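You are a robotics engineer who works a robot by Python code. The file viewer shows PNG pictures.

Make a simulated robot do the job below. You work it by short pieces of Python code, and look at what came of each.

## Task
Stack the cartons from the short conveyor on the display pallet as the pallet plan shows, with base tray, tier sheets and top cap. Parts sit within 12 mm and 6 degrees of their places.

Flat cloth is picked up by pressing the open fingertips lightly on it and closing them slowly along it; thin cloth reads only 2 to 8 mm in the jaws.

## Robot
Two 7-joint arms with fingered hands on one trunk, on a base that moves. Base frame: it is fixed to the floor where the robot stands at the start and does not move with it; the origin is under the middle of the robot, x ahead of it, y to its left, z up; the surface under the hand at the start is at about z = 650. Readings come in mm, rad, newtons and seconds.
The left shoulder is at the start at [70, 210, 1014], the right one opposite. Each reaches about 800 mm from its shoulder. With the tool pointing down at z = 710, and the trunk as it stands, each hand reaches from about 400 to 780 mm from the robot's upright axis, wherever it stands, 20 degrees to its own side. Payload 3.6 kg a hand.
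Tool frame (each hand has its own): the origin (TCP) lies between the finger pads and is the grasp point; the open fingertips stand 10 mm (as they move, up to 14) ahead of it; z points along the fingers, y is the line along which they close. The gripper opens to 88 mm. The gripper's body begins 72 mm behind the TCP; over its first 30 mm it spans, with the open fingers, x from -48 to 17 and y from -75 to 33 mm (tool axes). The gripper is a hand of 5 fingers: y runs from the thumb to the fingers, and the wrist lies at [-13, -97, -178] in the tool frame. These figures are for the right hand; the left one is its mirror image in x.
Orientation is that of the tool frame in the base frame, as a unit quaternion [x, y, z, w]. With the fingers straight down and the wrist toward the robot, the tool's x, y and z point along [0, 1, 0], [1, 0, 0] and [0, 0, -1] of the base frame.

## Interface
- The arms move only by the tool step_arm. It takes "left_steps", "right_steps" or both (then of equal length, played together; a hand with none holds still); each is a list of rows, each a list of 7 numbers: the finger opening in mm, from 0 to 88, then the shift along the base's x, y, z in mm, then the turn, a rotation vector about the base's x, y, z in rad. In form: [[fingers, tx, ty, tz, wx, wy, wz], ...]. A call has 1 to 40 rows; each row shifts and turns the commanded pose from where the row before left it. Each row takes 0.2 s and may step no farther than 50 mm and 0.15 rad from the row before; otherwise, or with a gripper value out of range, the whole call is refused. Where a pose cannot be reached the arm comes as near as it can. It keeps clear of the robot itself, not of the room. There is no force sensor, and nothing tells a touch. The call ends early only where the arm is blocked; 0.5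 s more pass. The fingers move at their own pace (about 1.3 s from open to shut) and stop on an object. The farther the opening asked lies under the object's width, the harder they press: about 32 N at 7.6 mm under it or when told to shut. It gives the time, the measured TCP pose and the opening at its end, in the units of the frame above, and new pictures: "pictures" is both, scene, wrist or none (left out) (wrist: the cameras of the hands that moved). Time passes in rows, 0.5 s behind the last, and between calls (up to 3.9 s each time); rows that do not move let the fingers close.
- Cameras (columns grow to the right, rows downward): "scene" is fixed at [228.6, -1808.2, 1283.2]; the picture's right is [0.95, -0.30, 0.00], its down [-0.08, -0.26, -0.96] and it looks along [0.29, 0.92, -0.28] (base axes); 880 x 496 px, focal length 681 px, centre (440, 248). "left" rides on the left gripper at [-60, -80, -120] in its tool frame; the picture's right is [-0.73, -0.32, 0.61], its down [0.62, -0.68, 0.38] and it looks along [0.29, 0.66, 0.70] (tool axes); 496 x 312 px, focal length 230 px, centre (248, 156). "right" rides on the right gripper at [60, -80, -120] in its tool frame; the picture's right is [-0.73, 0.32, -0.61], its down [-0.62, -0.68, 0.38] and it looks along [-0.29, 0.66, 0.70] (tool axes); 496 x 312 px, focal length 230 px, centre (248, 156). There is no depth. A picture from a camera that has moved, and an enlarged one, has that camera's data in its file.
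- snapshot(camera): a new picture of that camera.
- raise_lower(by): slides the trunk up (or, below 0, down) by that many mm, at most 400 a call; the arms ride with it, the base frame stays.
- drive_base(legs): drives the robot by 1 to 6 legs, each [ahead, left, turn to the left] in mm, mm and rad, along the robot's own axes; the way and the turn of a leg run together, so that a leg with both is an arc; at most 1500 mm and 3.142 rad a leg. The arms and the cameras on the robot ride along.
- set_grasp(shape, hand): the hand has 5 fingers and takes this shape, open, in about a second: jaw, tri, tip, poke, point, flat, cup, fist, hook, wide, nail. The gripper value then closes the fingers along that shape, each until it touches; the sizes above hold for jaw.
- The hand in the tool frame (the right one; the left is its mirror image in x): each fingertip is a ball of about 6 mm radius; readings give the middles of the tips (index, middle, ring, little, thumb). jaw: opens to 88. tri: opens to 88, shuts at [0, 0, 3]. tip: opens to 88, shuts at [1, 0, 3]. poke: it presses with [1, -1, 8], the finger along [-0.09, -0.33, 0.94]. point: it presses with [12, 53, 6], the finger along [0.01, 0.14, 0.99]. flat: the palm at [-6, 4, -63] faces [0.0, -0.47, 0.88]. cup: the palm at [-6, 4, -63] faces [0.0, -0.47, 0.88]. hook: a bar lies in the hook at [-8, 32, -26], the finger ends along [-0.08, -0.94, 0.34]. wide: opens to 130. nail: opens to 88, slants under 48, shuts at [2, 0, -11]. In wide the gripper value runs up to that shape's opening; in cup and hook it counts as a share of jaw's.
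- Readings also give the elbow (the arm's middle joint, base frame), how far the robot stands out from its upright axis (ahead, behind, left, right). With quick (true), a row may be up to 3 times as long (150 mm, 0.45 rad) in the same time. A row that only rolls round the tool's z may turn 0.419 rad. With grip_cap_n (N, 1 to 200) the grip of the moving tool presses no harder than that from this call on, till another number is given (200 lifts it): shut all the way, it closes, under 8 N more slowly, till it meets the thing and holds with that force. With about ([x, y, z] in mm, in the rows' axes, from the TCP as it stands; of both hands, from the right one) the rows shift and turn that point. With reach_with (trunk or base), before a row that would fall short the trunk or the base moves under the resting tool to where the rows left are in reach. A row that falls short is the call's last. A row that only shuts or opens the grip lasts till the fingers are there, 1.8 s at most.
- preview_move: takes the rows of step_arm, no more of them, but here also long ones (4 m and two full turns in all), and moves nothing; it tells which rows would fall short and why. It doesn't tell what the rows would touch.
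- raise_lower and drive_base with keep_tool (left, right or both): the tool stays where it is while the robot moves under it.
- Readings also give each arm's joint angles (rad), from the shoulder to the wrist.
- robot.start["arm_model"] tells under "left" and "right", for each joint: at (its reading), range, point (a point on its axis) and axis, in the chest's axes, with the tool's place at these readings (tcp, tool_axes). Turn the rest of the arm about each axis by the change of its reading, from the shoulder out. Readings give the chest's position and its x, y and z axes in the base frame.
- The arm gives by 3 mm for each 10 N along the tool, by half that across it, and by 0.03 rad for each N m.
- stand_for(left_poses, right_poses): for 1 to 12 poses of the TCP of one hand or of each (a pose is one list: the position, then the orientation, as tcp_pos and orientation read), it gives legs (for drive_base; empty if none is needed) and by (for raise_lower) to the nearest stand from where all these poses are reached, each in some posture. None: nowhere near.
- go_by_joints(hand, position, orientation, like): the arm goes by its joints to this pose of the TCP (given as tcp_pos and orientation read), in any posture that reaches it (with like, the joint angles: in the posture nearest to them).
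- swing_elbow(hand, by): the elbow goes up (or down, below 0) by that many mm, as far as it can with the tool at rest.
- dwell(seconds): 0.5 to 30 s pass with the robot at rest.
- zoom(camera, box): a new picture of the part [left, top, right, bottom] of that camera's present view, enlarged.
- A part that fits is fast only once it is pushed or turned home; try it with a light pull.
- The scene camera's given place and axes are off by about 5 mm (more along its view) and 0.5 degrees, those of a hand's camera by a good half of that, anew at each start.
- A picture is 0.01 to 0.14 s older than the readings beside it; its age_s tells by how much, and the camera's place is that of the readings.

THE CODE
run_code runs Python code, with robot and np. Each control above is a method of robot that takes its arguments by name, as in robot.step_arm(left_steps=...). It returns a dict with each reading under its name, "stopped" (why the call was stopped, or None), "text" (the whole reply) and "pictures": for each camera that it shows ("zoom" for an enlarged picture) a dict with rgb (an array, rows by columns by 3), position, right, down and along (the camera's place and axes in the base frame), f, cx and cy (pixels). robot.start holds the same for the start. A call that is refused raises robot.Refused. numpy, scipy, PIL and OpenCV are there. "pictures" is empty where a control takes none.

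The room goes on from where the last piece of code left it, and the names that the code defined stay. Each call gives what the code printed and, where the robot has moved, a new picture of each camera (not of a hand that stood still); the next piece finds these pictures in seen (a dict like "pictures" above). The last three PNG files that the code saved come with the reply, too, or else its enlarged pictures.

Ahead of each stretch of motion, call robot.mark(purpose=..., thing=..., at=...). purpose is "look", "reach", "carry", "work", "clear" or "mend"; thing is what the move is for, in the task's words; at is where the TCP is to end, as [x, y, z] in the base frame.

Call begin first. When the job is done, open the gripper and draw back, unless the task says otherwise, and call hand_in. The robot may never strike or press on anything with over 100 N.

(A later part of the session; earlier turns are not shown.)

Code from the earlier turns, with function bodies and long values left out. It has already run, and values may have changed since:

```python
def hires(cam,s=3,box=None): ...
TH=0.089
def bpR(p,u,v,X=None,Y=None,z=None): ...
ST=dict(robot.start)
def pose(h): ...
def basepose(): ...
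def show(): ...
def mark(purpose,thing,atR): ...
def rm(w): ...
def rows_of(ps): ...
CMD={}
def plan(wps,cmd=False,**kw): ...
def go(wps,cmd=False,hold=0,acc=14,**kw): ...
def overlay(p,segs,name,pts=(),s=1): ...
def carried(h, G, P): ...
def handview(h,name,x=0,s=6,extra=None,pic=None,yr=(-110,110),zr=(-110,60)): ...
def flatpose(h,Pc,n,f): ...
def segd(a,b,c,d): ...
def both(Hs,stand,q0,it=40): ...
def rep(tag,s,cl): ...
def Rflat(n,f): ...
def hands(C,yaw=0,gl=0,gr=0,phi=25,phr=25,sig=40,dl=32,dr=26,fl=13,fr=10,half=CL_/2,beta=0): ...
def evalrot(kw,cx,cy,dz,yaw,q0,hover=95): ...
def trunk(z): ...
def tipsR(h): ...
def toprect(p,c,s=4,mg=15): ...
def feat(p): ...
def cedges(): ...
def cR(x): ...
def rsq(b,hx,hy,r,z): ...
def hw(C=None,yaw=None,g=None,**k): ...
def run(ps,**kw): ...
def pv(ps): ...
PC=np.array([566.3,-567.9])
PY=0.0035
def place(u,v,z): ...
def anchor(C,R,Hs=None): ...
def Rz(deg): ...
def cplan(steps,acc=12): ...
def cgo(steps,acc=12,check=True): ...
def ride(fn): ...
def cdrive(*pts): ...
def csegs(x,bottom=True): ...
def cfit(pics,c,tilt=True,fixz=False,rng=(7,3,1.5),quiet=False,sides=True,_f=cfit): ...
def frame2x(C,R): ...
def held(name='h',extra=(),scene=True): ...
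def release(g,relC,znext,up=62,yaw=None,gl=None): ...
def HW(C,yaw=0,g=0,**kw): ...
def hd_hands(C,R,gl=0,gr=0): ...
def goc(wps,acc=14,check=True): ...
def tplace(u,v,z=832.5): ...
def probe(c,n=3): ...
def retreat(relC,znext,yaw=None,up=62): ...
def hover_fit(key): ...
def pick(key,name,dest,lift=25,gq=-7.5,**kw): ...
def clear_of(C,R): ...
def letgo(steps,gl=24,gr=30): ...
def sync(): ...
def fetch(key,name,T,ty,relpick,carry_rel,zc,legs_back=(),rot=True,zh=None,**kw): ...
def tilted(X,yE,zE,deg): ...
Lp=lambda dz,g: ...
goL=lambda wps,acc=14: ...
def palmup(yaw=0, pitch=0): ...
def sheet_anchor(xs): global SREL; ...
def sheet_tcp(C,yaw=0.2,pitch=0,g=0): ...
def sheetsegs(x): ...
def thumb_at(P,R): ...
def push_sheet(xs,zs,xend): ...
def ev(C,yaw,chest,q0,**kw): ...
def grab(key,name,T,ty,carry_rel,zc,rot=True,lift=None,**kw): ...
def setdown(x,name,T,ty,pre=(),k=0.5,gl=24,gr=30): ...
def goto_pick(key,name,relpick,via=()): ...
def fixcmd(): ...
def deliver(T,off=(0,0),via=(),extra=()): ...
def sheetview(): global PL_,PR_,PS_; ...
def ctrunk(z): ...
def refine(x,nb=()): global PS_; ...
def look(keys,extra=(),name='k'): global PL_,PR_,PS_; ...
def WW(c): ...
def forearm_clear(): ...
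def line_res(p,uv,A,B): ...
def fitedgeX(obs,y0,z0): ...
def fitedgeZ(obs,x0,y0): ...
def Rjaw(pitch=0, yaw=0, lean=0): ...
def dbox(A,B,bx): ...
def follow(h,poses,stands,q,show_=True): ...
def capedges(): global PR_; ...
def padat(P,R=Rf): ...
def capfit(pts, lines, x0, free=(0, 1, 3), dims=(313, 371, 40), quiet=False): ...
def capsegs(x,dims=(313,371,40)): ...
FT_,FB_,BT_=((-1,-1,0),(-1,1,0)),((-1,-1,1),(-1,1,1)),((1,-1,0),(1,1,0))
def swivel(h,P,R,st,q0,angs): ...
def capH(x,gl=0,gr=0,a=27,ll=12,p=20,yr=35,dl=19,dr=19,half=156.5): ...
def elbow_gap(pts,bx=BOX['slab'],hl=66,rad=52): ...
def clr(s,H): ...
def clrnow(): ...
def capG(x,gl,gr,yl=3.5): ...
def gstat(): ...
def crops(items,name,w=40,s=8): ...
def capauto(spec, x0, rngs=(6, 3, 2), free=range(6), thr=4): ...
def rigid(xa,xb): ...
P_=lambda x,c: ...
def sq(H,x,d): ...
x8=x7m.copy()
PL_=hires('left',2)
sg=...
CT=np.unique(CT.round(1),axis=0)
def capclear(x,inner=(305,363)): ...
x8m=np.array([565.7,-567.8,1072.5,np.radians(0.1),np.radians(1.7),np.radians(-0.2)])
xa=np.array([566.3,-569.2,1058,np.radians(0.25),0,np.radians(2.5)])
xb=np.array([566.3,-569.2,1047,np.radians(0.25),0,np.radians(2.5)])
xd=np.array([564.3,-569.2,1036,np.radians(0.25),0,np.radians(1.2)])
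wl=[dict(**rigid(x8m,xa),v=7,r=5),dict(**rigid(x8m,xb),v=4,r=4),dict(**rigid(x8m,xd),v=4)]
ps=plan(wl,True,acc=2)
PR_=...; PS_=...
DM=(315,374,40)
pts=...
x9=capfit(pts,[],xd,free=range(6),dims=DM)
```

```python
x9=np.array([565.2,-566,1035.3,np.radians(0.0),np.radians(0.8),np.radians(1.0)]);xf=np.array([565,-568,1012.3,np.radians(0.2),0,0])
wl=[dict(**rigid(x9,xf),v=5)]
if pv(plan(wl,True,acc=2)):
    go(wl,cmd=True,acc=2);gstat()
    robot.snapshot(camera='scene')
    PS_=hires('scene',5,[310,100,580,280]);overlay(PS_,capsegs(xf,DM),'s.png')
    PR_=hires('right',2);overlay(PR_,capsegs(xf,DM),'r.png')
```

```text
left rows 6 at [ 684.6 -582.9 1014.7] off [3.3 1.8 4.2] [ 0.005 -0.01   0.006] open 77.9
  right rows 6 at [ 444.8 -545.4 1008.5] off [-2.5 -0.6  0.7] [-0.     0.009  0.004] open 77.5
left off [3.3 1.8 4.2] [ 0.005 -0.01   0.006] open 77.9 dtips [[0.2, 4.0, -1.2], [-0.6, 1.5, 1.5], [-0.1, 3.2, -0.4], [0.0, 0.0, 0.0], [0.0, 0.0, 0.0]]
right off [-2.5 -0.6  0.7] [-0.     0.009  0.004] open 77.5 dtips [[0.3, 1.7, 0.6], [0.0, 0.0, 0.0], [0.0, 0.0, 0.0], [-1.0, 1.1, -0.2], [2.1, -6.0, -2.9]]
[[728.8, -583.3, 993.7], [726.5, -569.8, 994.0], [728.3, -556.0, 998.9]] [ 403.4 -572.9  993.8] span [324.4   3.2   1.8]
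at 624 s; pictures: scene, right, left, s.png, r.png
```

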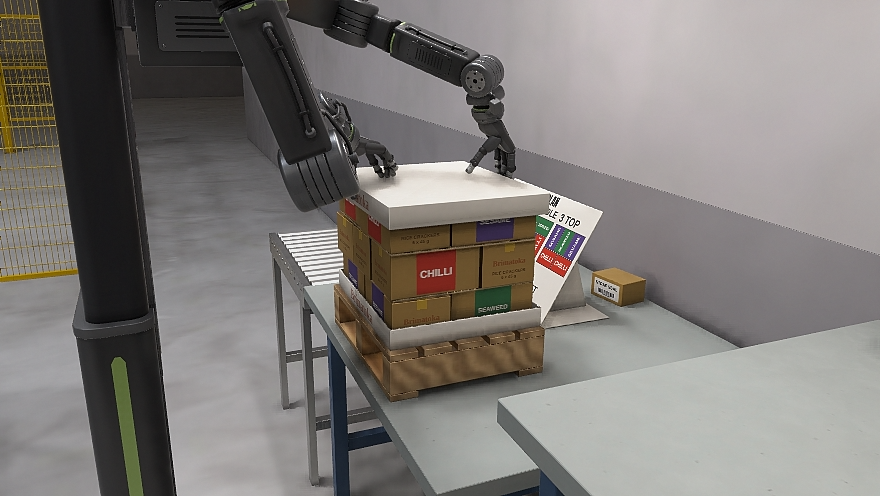

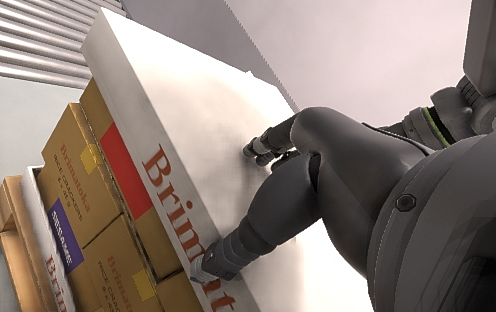

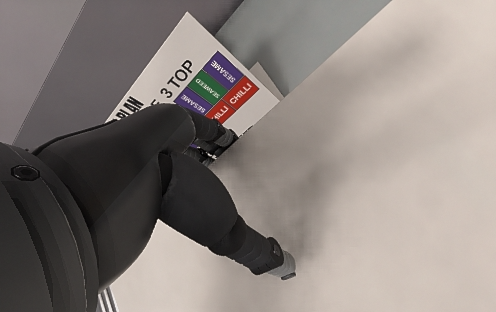

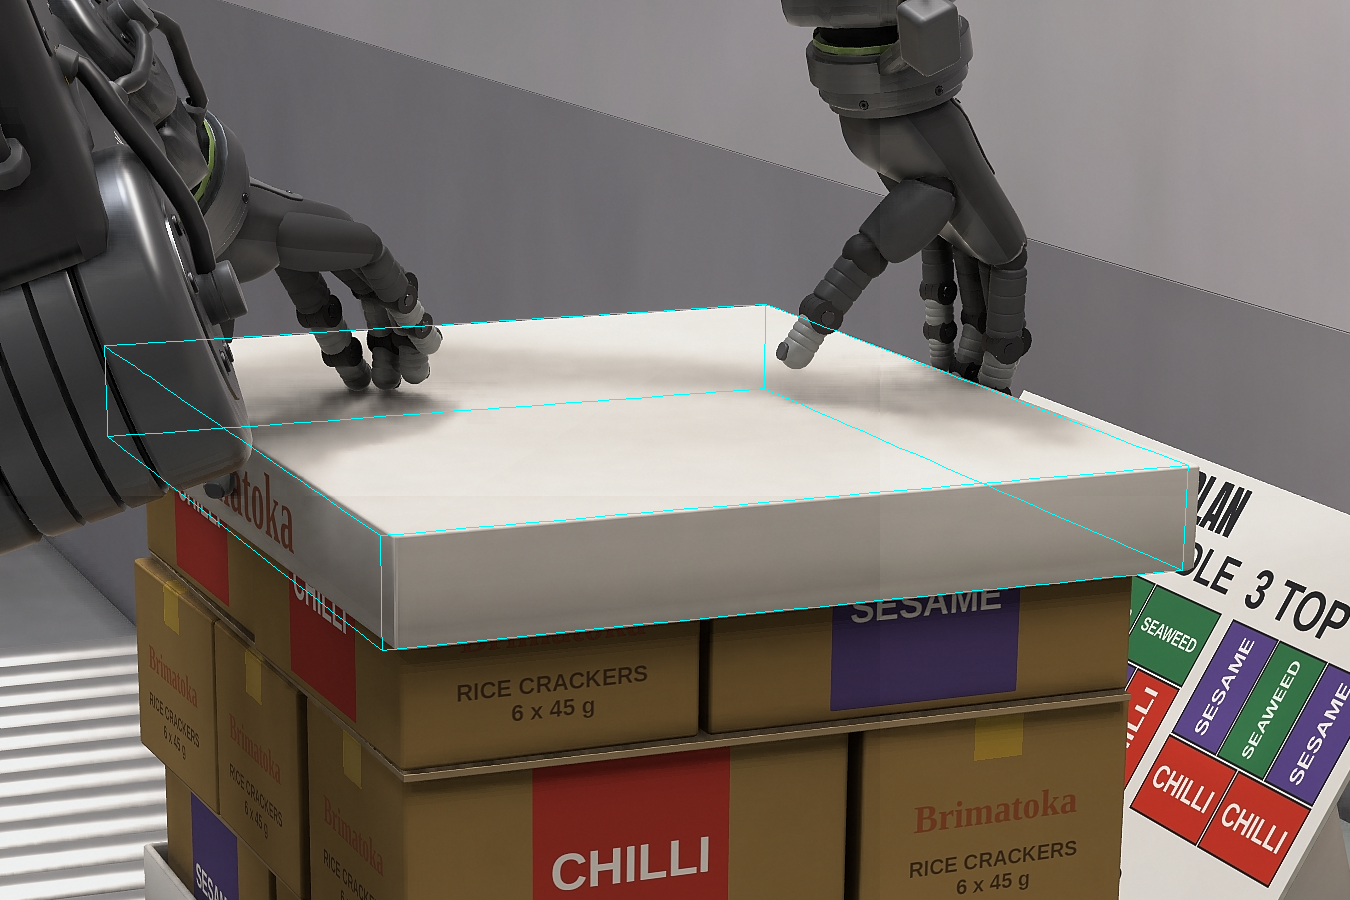

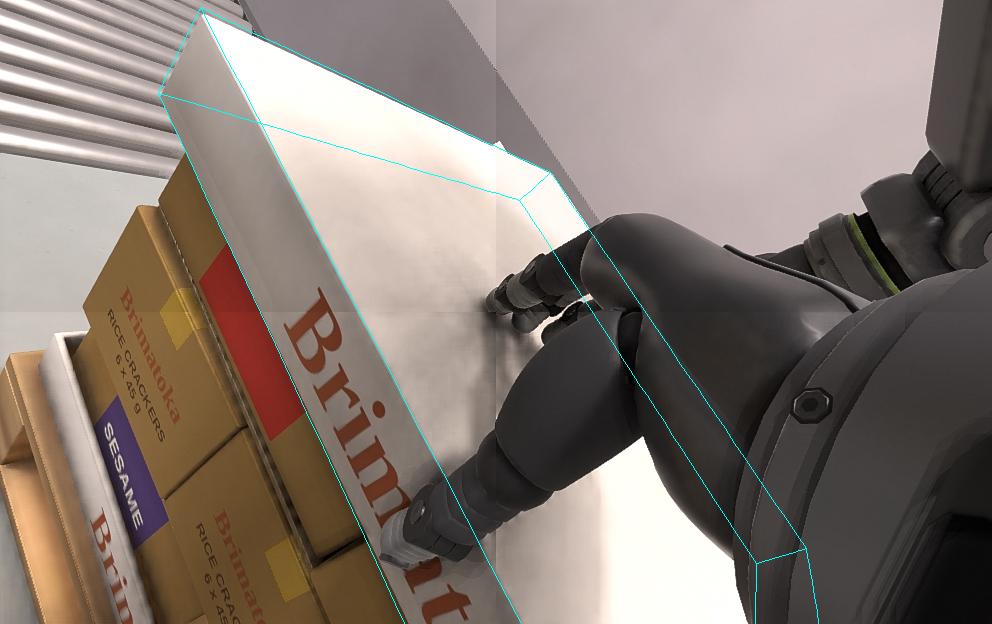

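```python
Lp,Lr=CMD['left'];Rp,Rr=CMD['right']
wl=[dict(left=(Lp+[8,0,0],Lr,82),right=(Rp+[-12,0,0],Rr,82),v=3,r=4,kg=0.5),
    dict(left=(Lp+[20,0,3],Lr,88),right=(Rp+[-26,0,3],Rr,88),v=7,r=6,kg=0.5),
    dict(left=(Lp+[26,0,50],Lr,88),right=(Rp+[-36,0,50],Rjaw(27,33),88),v=22,r=25),
    dict(left=([690,-560,1150],Rjaw(5,0,5),88),right=([400,-590,1140],Rjaw(45,28),88),v=35)]
ps=plan(wl,True,acc=6);print(len(ps))
b,a=basepose();st=(b[0],b[1],a,ST['chest position'][2])
follow('right',[p['right'][:2] for p in ps[5::3]],[st]*len(ps),np.array(ST['right_joint angles']))
if pv(ps):
    mark('clear','top cap',[690,-560,1150])
    go(wl,cmd=True,acc=6);show()
    robot.snapshot(camera='scene')
    PS_=hires('scene',4,[300,120,640,420]);overlay(PS_,capsegs(xf,DM),'s.png')
    PR_=hires('right',2);overlay(PR_,capsegs(xf,DM),'r.png');PL_=hires('left',2);overlay(PL_,capsegs(xf,DM),'l.png')
```

```text
19
[ 430. -545. 1009.] st [-636.89 -258.93    0.01 1401.9 ] e312/0.22 m0.00 [ 1.2  0.1 -0.8  0.   2.  -0.4 -1.6] elb [-273. -475. 1314.] {'stack': [752, 462, 0], 'slab': [1070, 837, 614], 'elbowgap': 1004}
[ 418. -545. 1025.] st [-636.89 -258.93    0.01 1401.9 ] e286/0.23 m0.23 [ 1.2  0.2 -0.8  0.3  1.8 -0.4 -1.3] elb [-282. -510. 1297.] {'stack': [753, 463, 16], 'slab': [1048, 825, 619], 'elbowgap': 985}
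[ 410. -551. 1069.] st [-636.89 -258.93    0.01 1401.9 ] e393/0.21 m0.11 [ 1.1  0.  -0.5  0.1  2.  -0.7 -1.7] elb [-287. -459. 1277.] {'stack': [751, 460, 60], 'slab': [1074, 869, 627], 'elbowgap': 996}
[ 404. -575. 1113.] st [-636.89 -258.93    0.01 1401.9 ] e394/0.30 m0.41 [ 1.   0.1 -0.5  0.4  1.9 -0.7 -1.5] elb [-299. -488. 1254.] {'stack': [754, 463, 104], 'slab': [1055, 862, 622], 'elbowgap': 978}
[ 400. -588. 1137.] st [-636.89 -258.93    0.01 1401.9 ] e367/0.31 m0.11 [ 1.2  0.1 -0.3  0.1  2.  -0.8 -1.7] elb [-276. -481. 1305.] {'stack': [751, 459, 129], 'slab': [1065, 848, 621], 'elbowgap': 987}
PREVIEW left hand would fall short: row 15, 16, 17 (row 15: the arm is stretched; short by 3.0 mm and 0.017 rad; the last pose is in reach with the trunk moved by -150.0 mm; with reach_with the robot looks for a place from which the rows are in reach)
left fingertips at the last pose, as now bent (base frame): [[832.0, -487.0, 879.0], [830.0, -474.0, 873.0], [830.0, -459.0, 872.0], [828.0, -443.0, 881.0], [737.0, -483.0, 892.0]]
right fingertips at the last pose, as now bent (base frame): [[553.0, -519.0, 865.0], [563.0, -526.0, 871.0], [571.0, -534.0, 880.0], [575.0, -540.0, 898.0], [482.0, -584.0, 873.0]]
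at 624 s; pictures: scene
```

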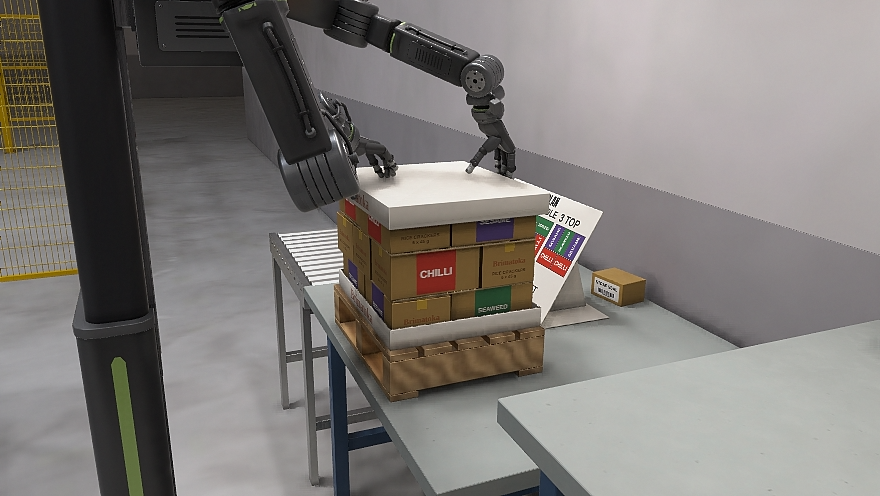

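```python
Rr=rm([0,0,TH]);print(basepose(),pose('left')[0].round(1),pose('right')[0].round(1),CMD['left'][0].round(1),CMD['right'][0].round(1))
pL_,oL_=CMD['left'];pR_,oR_=CMD['right']
wl=[dict(left=(pL_+[8,0,0],oL_,82),right=(pR_+[-12,0,0],oR_,82),v=3,r=4,kg=0.5),
    dict(left=(pL_+[20,0,3],oL_,88),right=(pR_+[-26,0,3],oR_,88),v=7,r=6,kg=0.5),
    dict(left=(pL_+[26,0,50],oL_,88),right=(pR_+[-36,0,50],Rjaw(27,33),88),v=22,r=25),
    dict(left=([690,-560,1150],Rjaw(5,0,5),88),right=([400,-590,1140],Rjaw(45,28),88),v=35)]
ps=plan(wl,True,acc=6);print(len(ps))
b,a=basepose();st=(b[0],b[1],a,ST['chest position'][2])
follow('right',[p['right'][:2] for p in ps[5::3]],[st]*len(ps),np.array(ST['right_joint angles']))
print(robot.preview_move(**rows_of(ps))['text'])
```

```text
(array([  87.687, -683.599]), 0.006000000000000005) [ 684.6 -582.9 1014.7] [ 444.8 -545.4 1008.5] [ 681.3 -584.7 1010.5] [ 447.3 -544.8 1007.8]
19
[ 430. -545. 1009.] st [  87.69 -683.6     0.01 1401.9 ] e0/0.00 m0.29 [ 0.2  0.1 -1.3  1.9 -0.4 -1.1  0.8] elb [ 236. -911. 1105.] {'stack': [260, 173, 0], 'slab': [391, 391, 596], 'elbowgap': 317}
[ 418. -545. 1025.] st [  87.69 -683.6     0.01 1401.9 ] e0/0.00 m0.31 [ 0.1  0.1 -1.2  2.  -0.5 -1.1  0.7] elb [ 210. -911. 1099.] {'stack': [276, 190, 16], 'slab': [401, 401, 600], 'elbowgap': 322}
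[ 410. -551. 1069.] st [  87.69 -683.6     0.01 1401.9 ] e0/0.00 m0.37 [ 0.1  0.2 -1.2  2.1 -0.6 -1.   0.8] elb [ 184. -921. 1097.] {'stack': [301, 220, 60], 'slab': [408, 408, 604], 'elbowgap': 326}
[ 404. -575. 1113.] st [  87.69 -683.6     0.01 1401.9 ] e0/0.00 m0.28 [-0.   0.3 -1.2  2.2 -0.8 -1.   0.8] elb [ 164. -944. 1098.] {'stack': [330, 245, 104], 'slab': [411, 411, 598], 'elbowgap': 328}
[ 400. -588. 1137.] st [  87.69 -683.6     0.01 1401.9 ] e0/0.00 m0.22 [-0.   0.3 -1.2  2.3 -1.  -1.   0.9] elb [ 154. -955. 1100.] {'stack': [345, 258, 129], 'slab': [413, 413, 596], 'elbowgap': 330}
every row is in reach
left fingertips at the last pose, as now bent (base frame): [[787.0, -496.0, 1154.0], [784.0, -482.0, 1154.0], [783.0, -469.0, 1159.0], [777.0, -458.0, 1174.0], [691.0, -500.0, 1146.0]]
right fingertips at the last pose, as now bent (base frame): [[476.0, -530.0, 1170.0], [485.0, -542.0, 1172.0], [491.0, -554.0, 1175.0], [489.0, -571.0, 1184.0], [419.0, -572.0, 1105.0]]
at 624 s; pictures: scene
```

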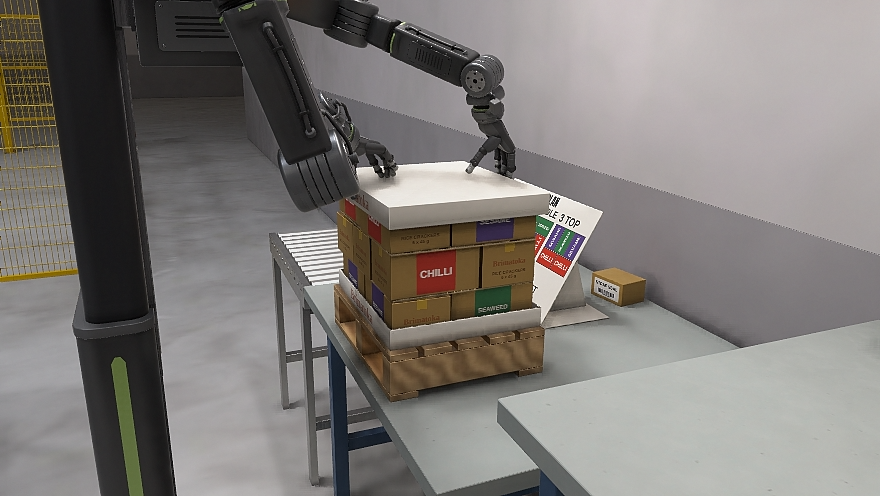

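```python
mark('clear','top cap',[690,-560,1150])
go(wl,cmd=True,acc=6);show()
robot.snapshot(camera='scene')
PS_=hires('scene',4,[300,120,640,420]);overlay(PS_,capsegs(xf,DM),'s.png')
PR_=hires('right',2);overlay(PR_,capsegs(xf,DM),'r.png');PL_=hires('left',2);overlay(PL_,capsegs(xf,DM),'l.png')
```

```text
left rows 18 at [ 688.5 -558.4 1151.3] off [-1.5  1.6  1.3] [-0.004 -0.002  0.008] open 88.1
  right rows 18 at [ 400.1 -591.6 1141.9] off [ 0.1 -1.6  1.9] [-0.006  0.003  0.009] open 87.0
t 629.3 base [  87.7 -683.6] 0.006 chest z 1403.3 stopped None
  left [ 688.5 -558.4 1151.3] y [0.996 0.001 0.089] z [ 0.088  0.084 -0.993] open 88.1 elb [ 424. -322. 1393.] q [ 1.57  0.6  -1.82  1.71  0.77 -1.14  1.35]
  right [ 400.1 -591.6 1141.9] y [0.623 0.342 0.703] z [ 0.619  0.333 -0.711] open 87.0 elb [ 209. -972. 1109.] q [ 0.14  0.34 -1.4   2.31 -0.96 -1.13  1.02]
at 629 s; pictures: scene, right, left, s.png, r.png, l.png
```

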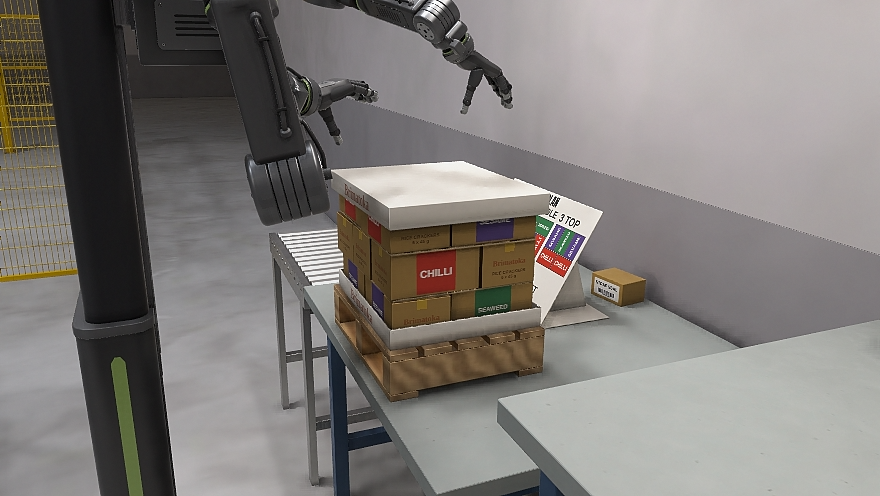

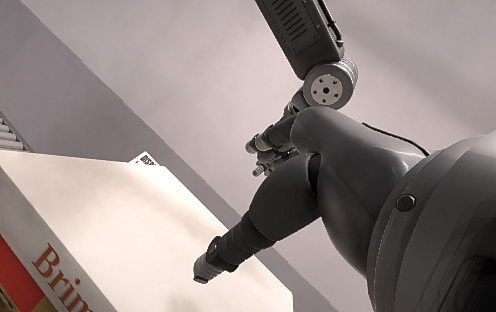

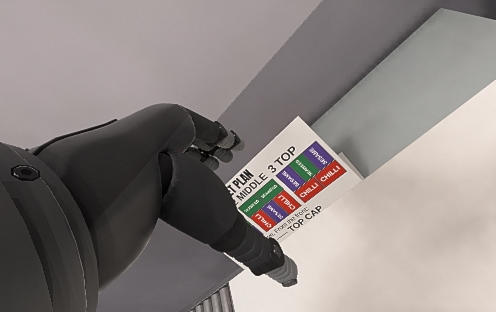

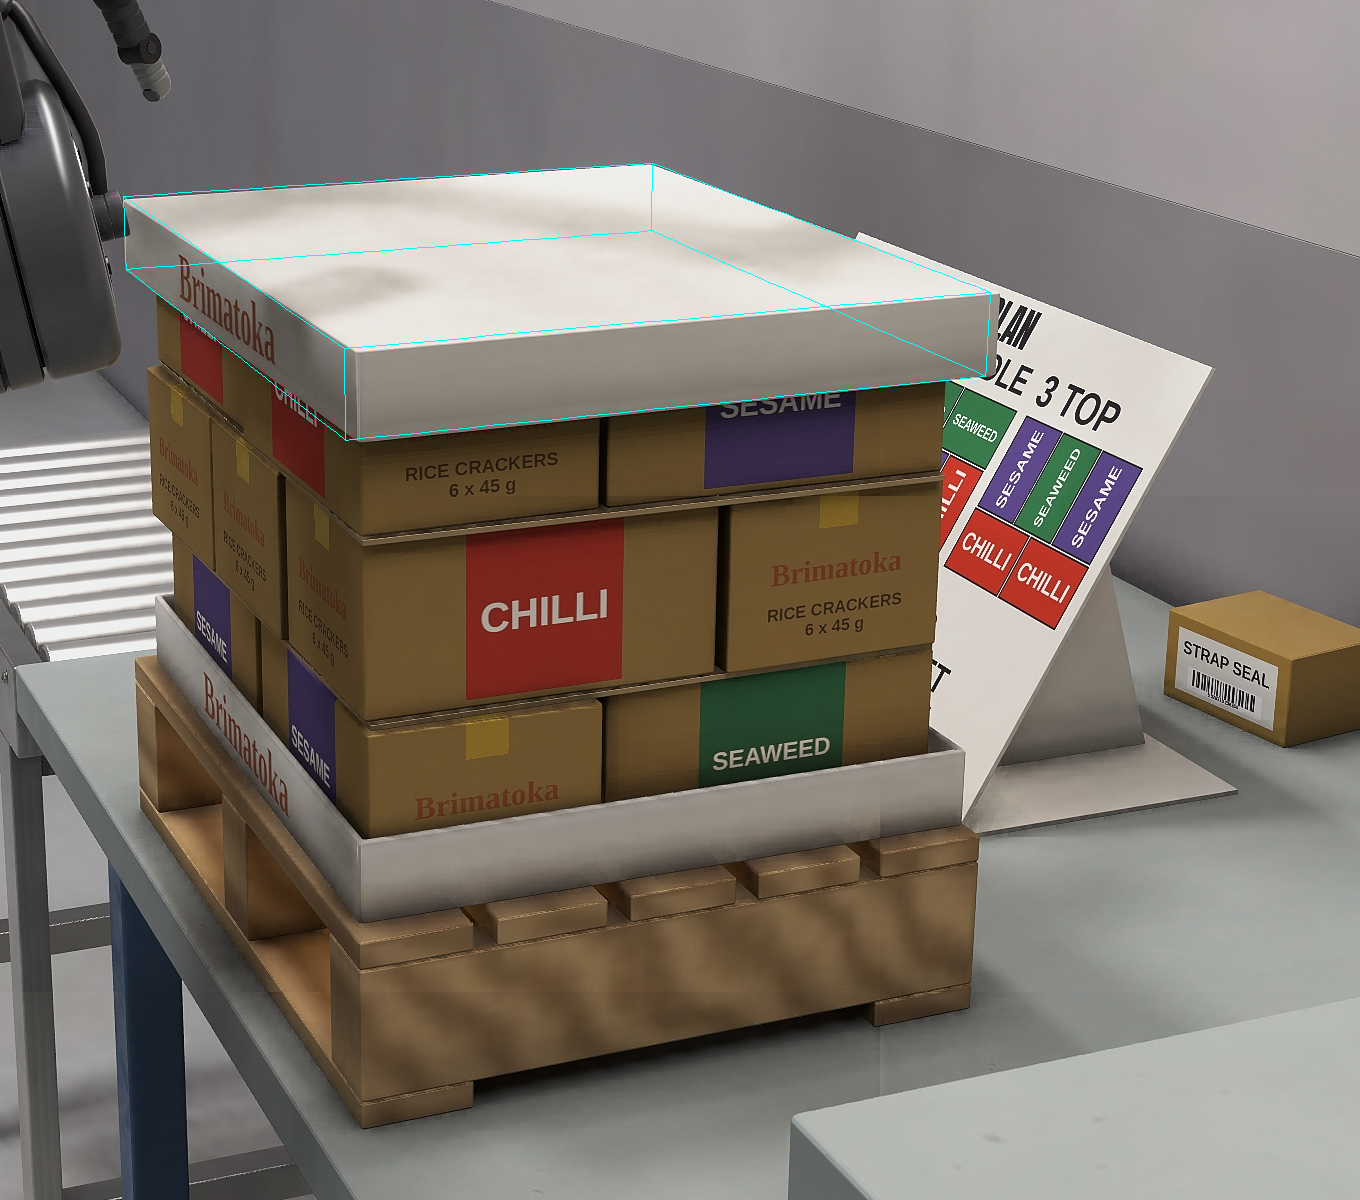

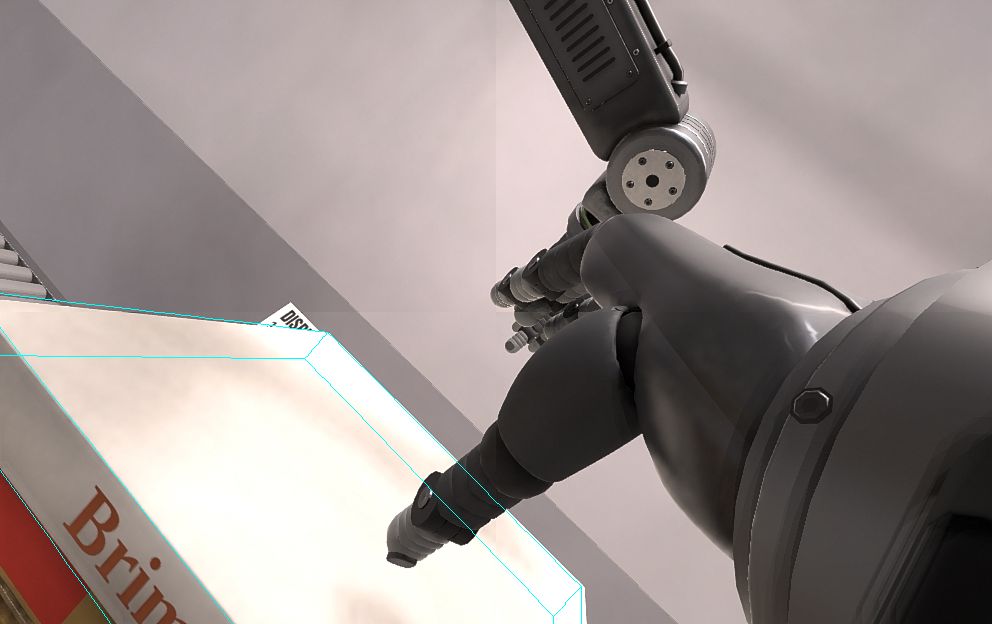

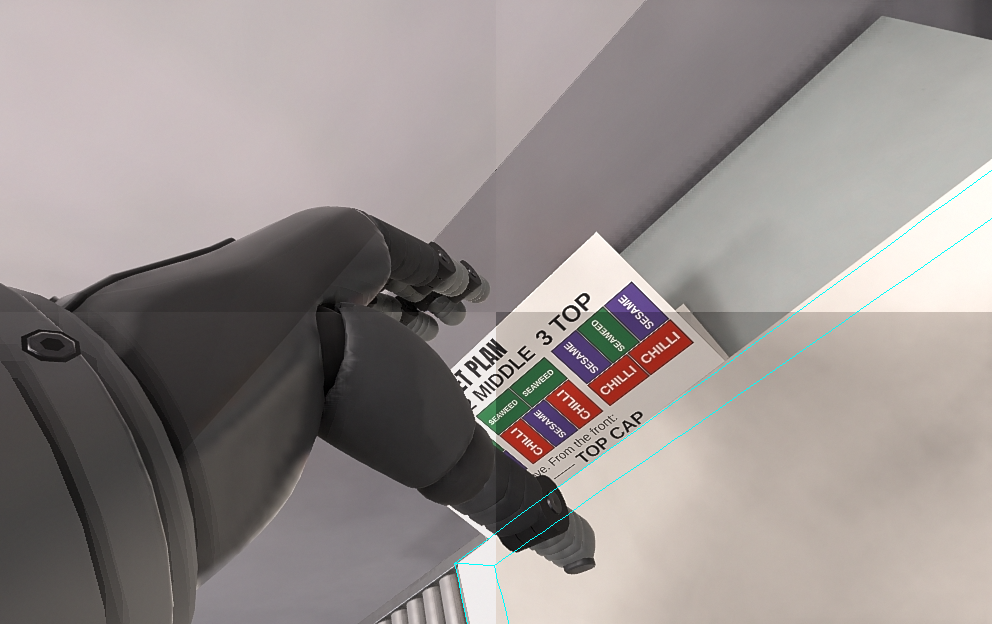

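```python
pts=[(PS_,(-1,-1,0),(356,350)),(PS_,(-1,-1,1),(358,441)),(PS_,(1,-1,0),(1000,295)),(PS_,(1,1,0),(654,164)),(PS_,(-1,1,0),(126,199)),(PR_,(1,1,0),(329,333)),(PR_,(1,-1,0),(585,586)),(PL_,(1,1,0),(455,563))]
xe=capfit(pts,[(PL_,*BT_,(990,159))],xf,free=range(6),dims=DM);print('off',(xe[:2]-PC).round(1),np.degrees(xe[3]-PY).round(1))
print('lowest fingertips above cap',[round(float(tipsR(h)[:,2].min()-xe[2])) for h in('left','right')])
```

```text
cap [ 566.6 -571.6 1012.9] [ 0.8  -0.03 -0.09] res [ 0.4 -0.   0.1  0.4 -0.  -1.9 -0.1 -0.6 -0.2 -0.4  0.7  0.6 -1.5 -0.   1.1 -0.2 -0.8]
off [ 0.3 -3.7] 0.6
lowest fingertips above cap [133, 93]
at 629 s; pictures: none, as the robot has not moved
```

Request:
hand_in()

```text
Handed in.
```

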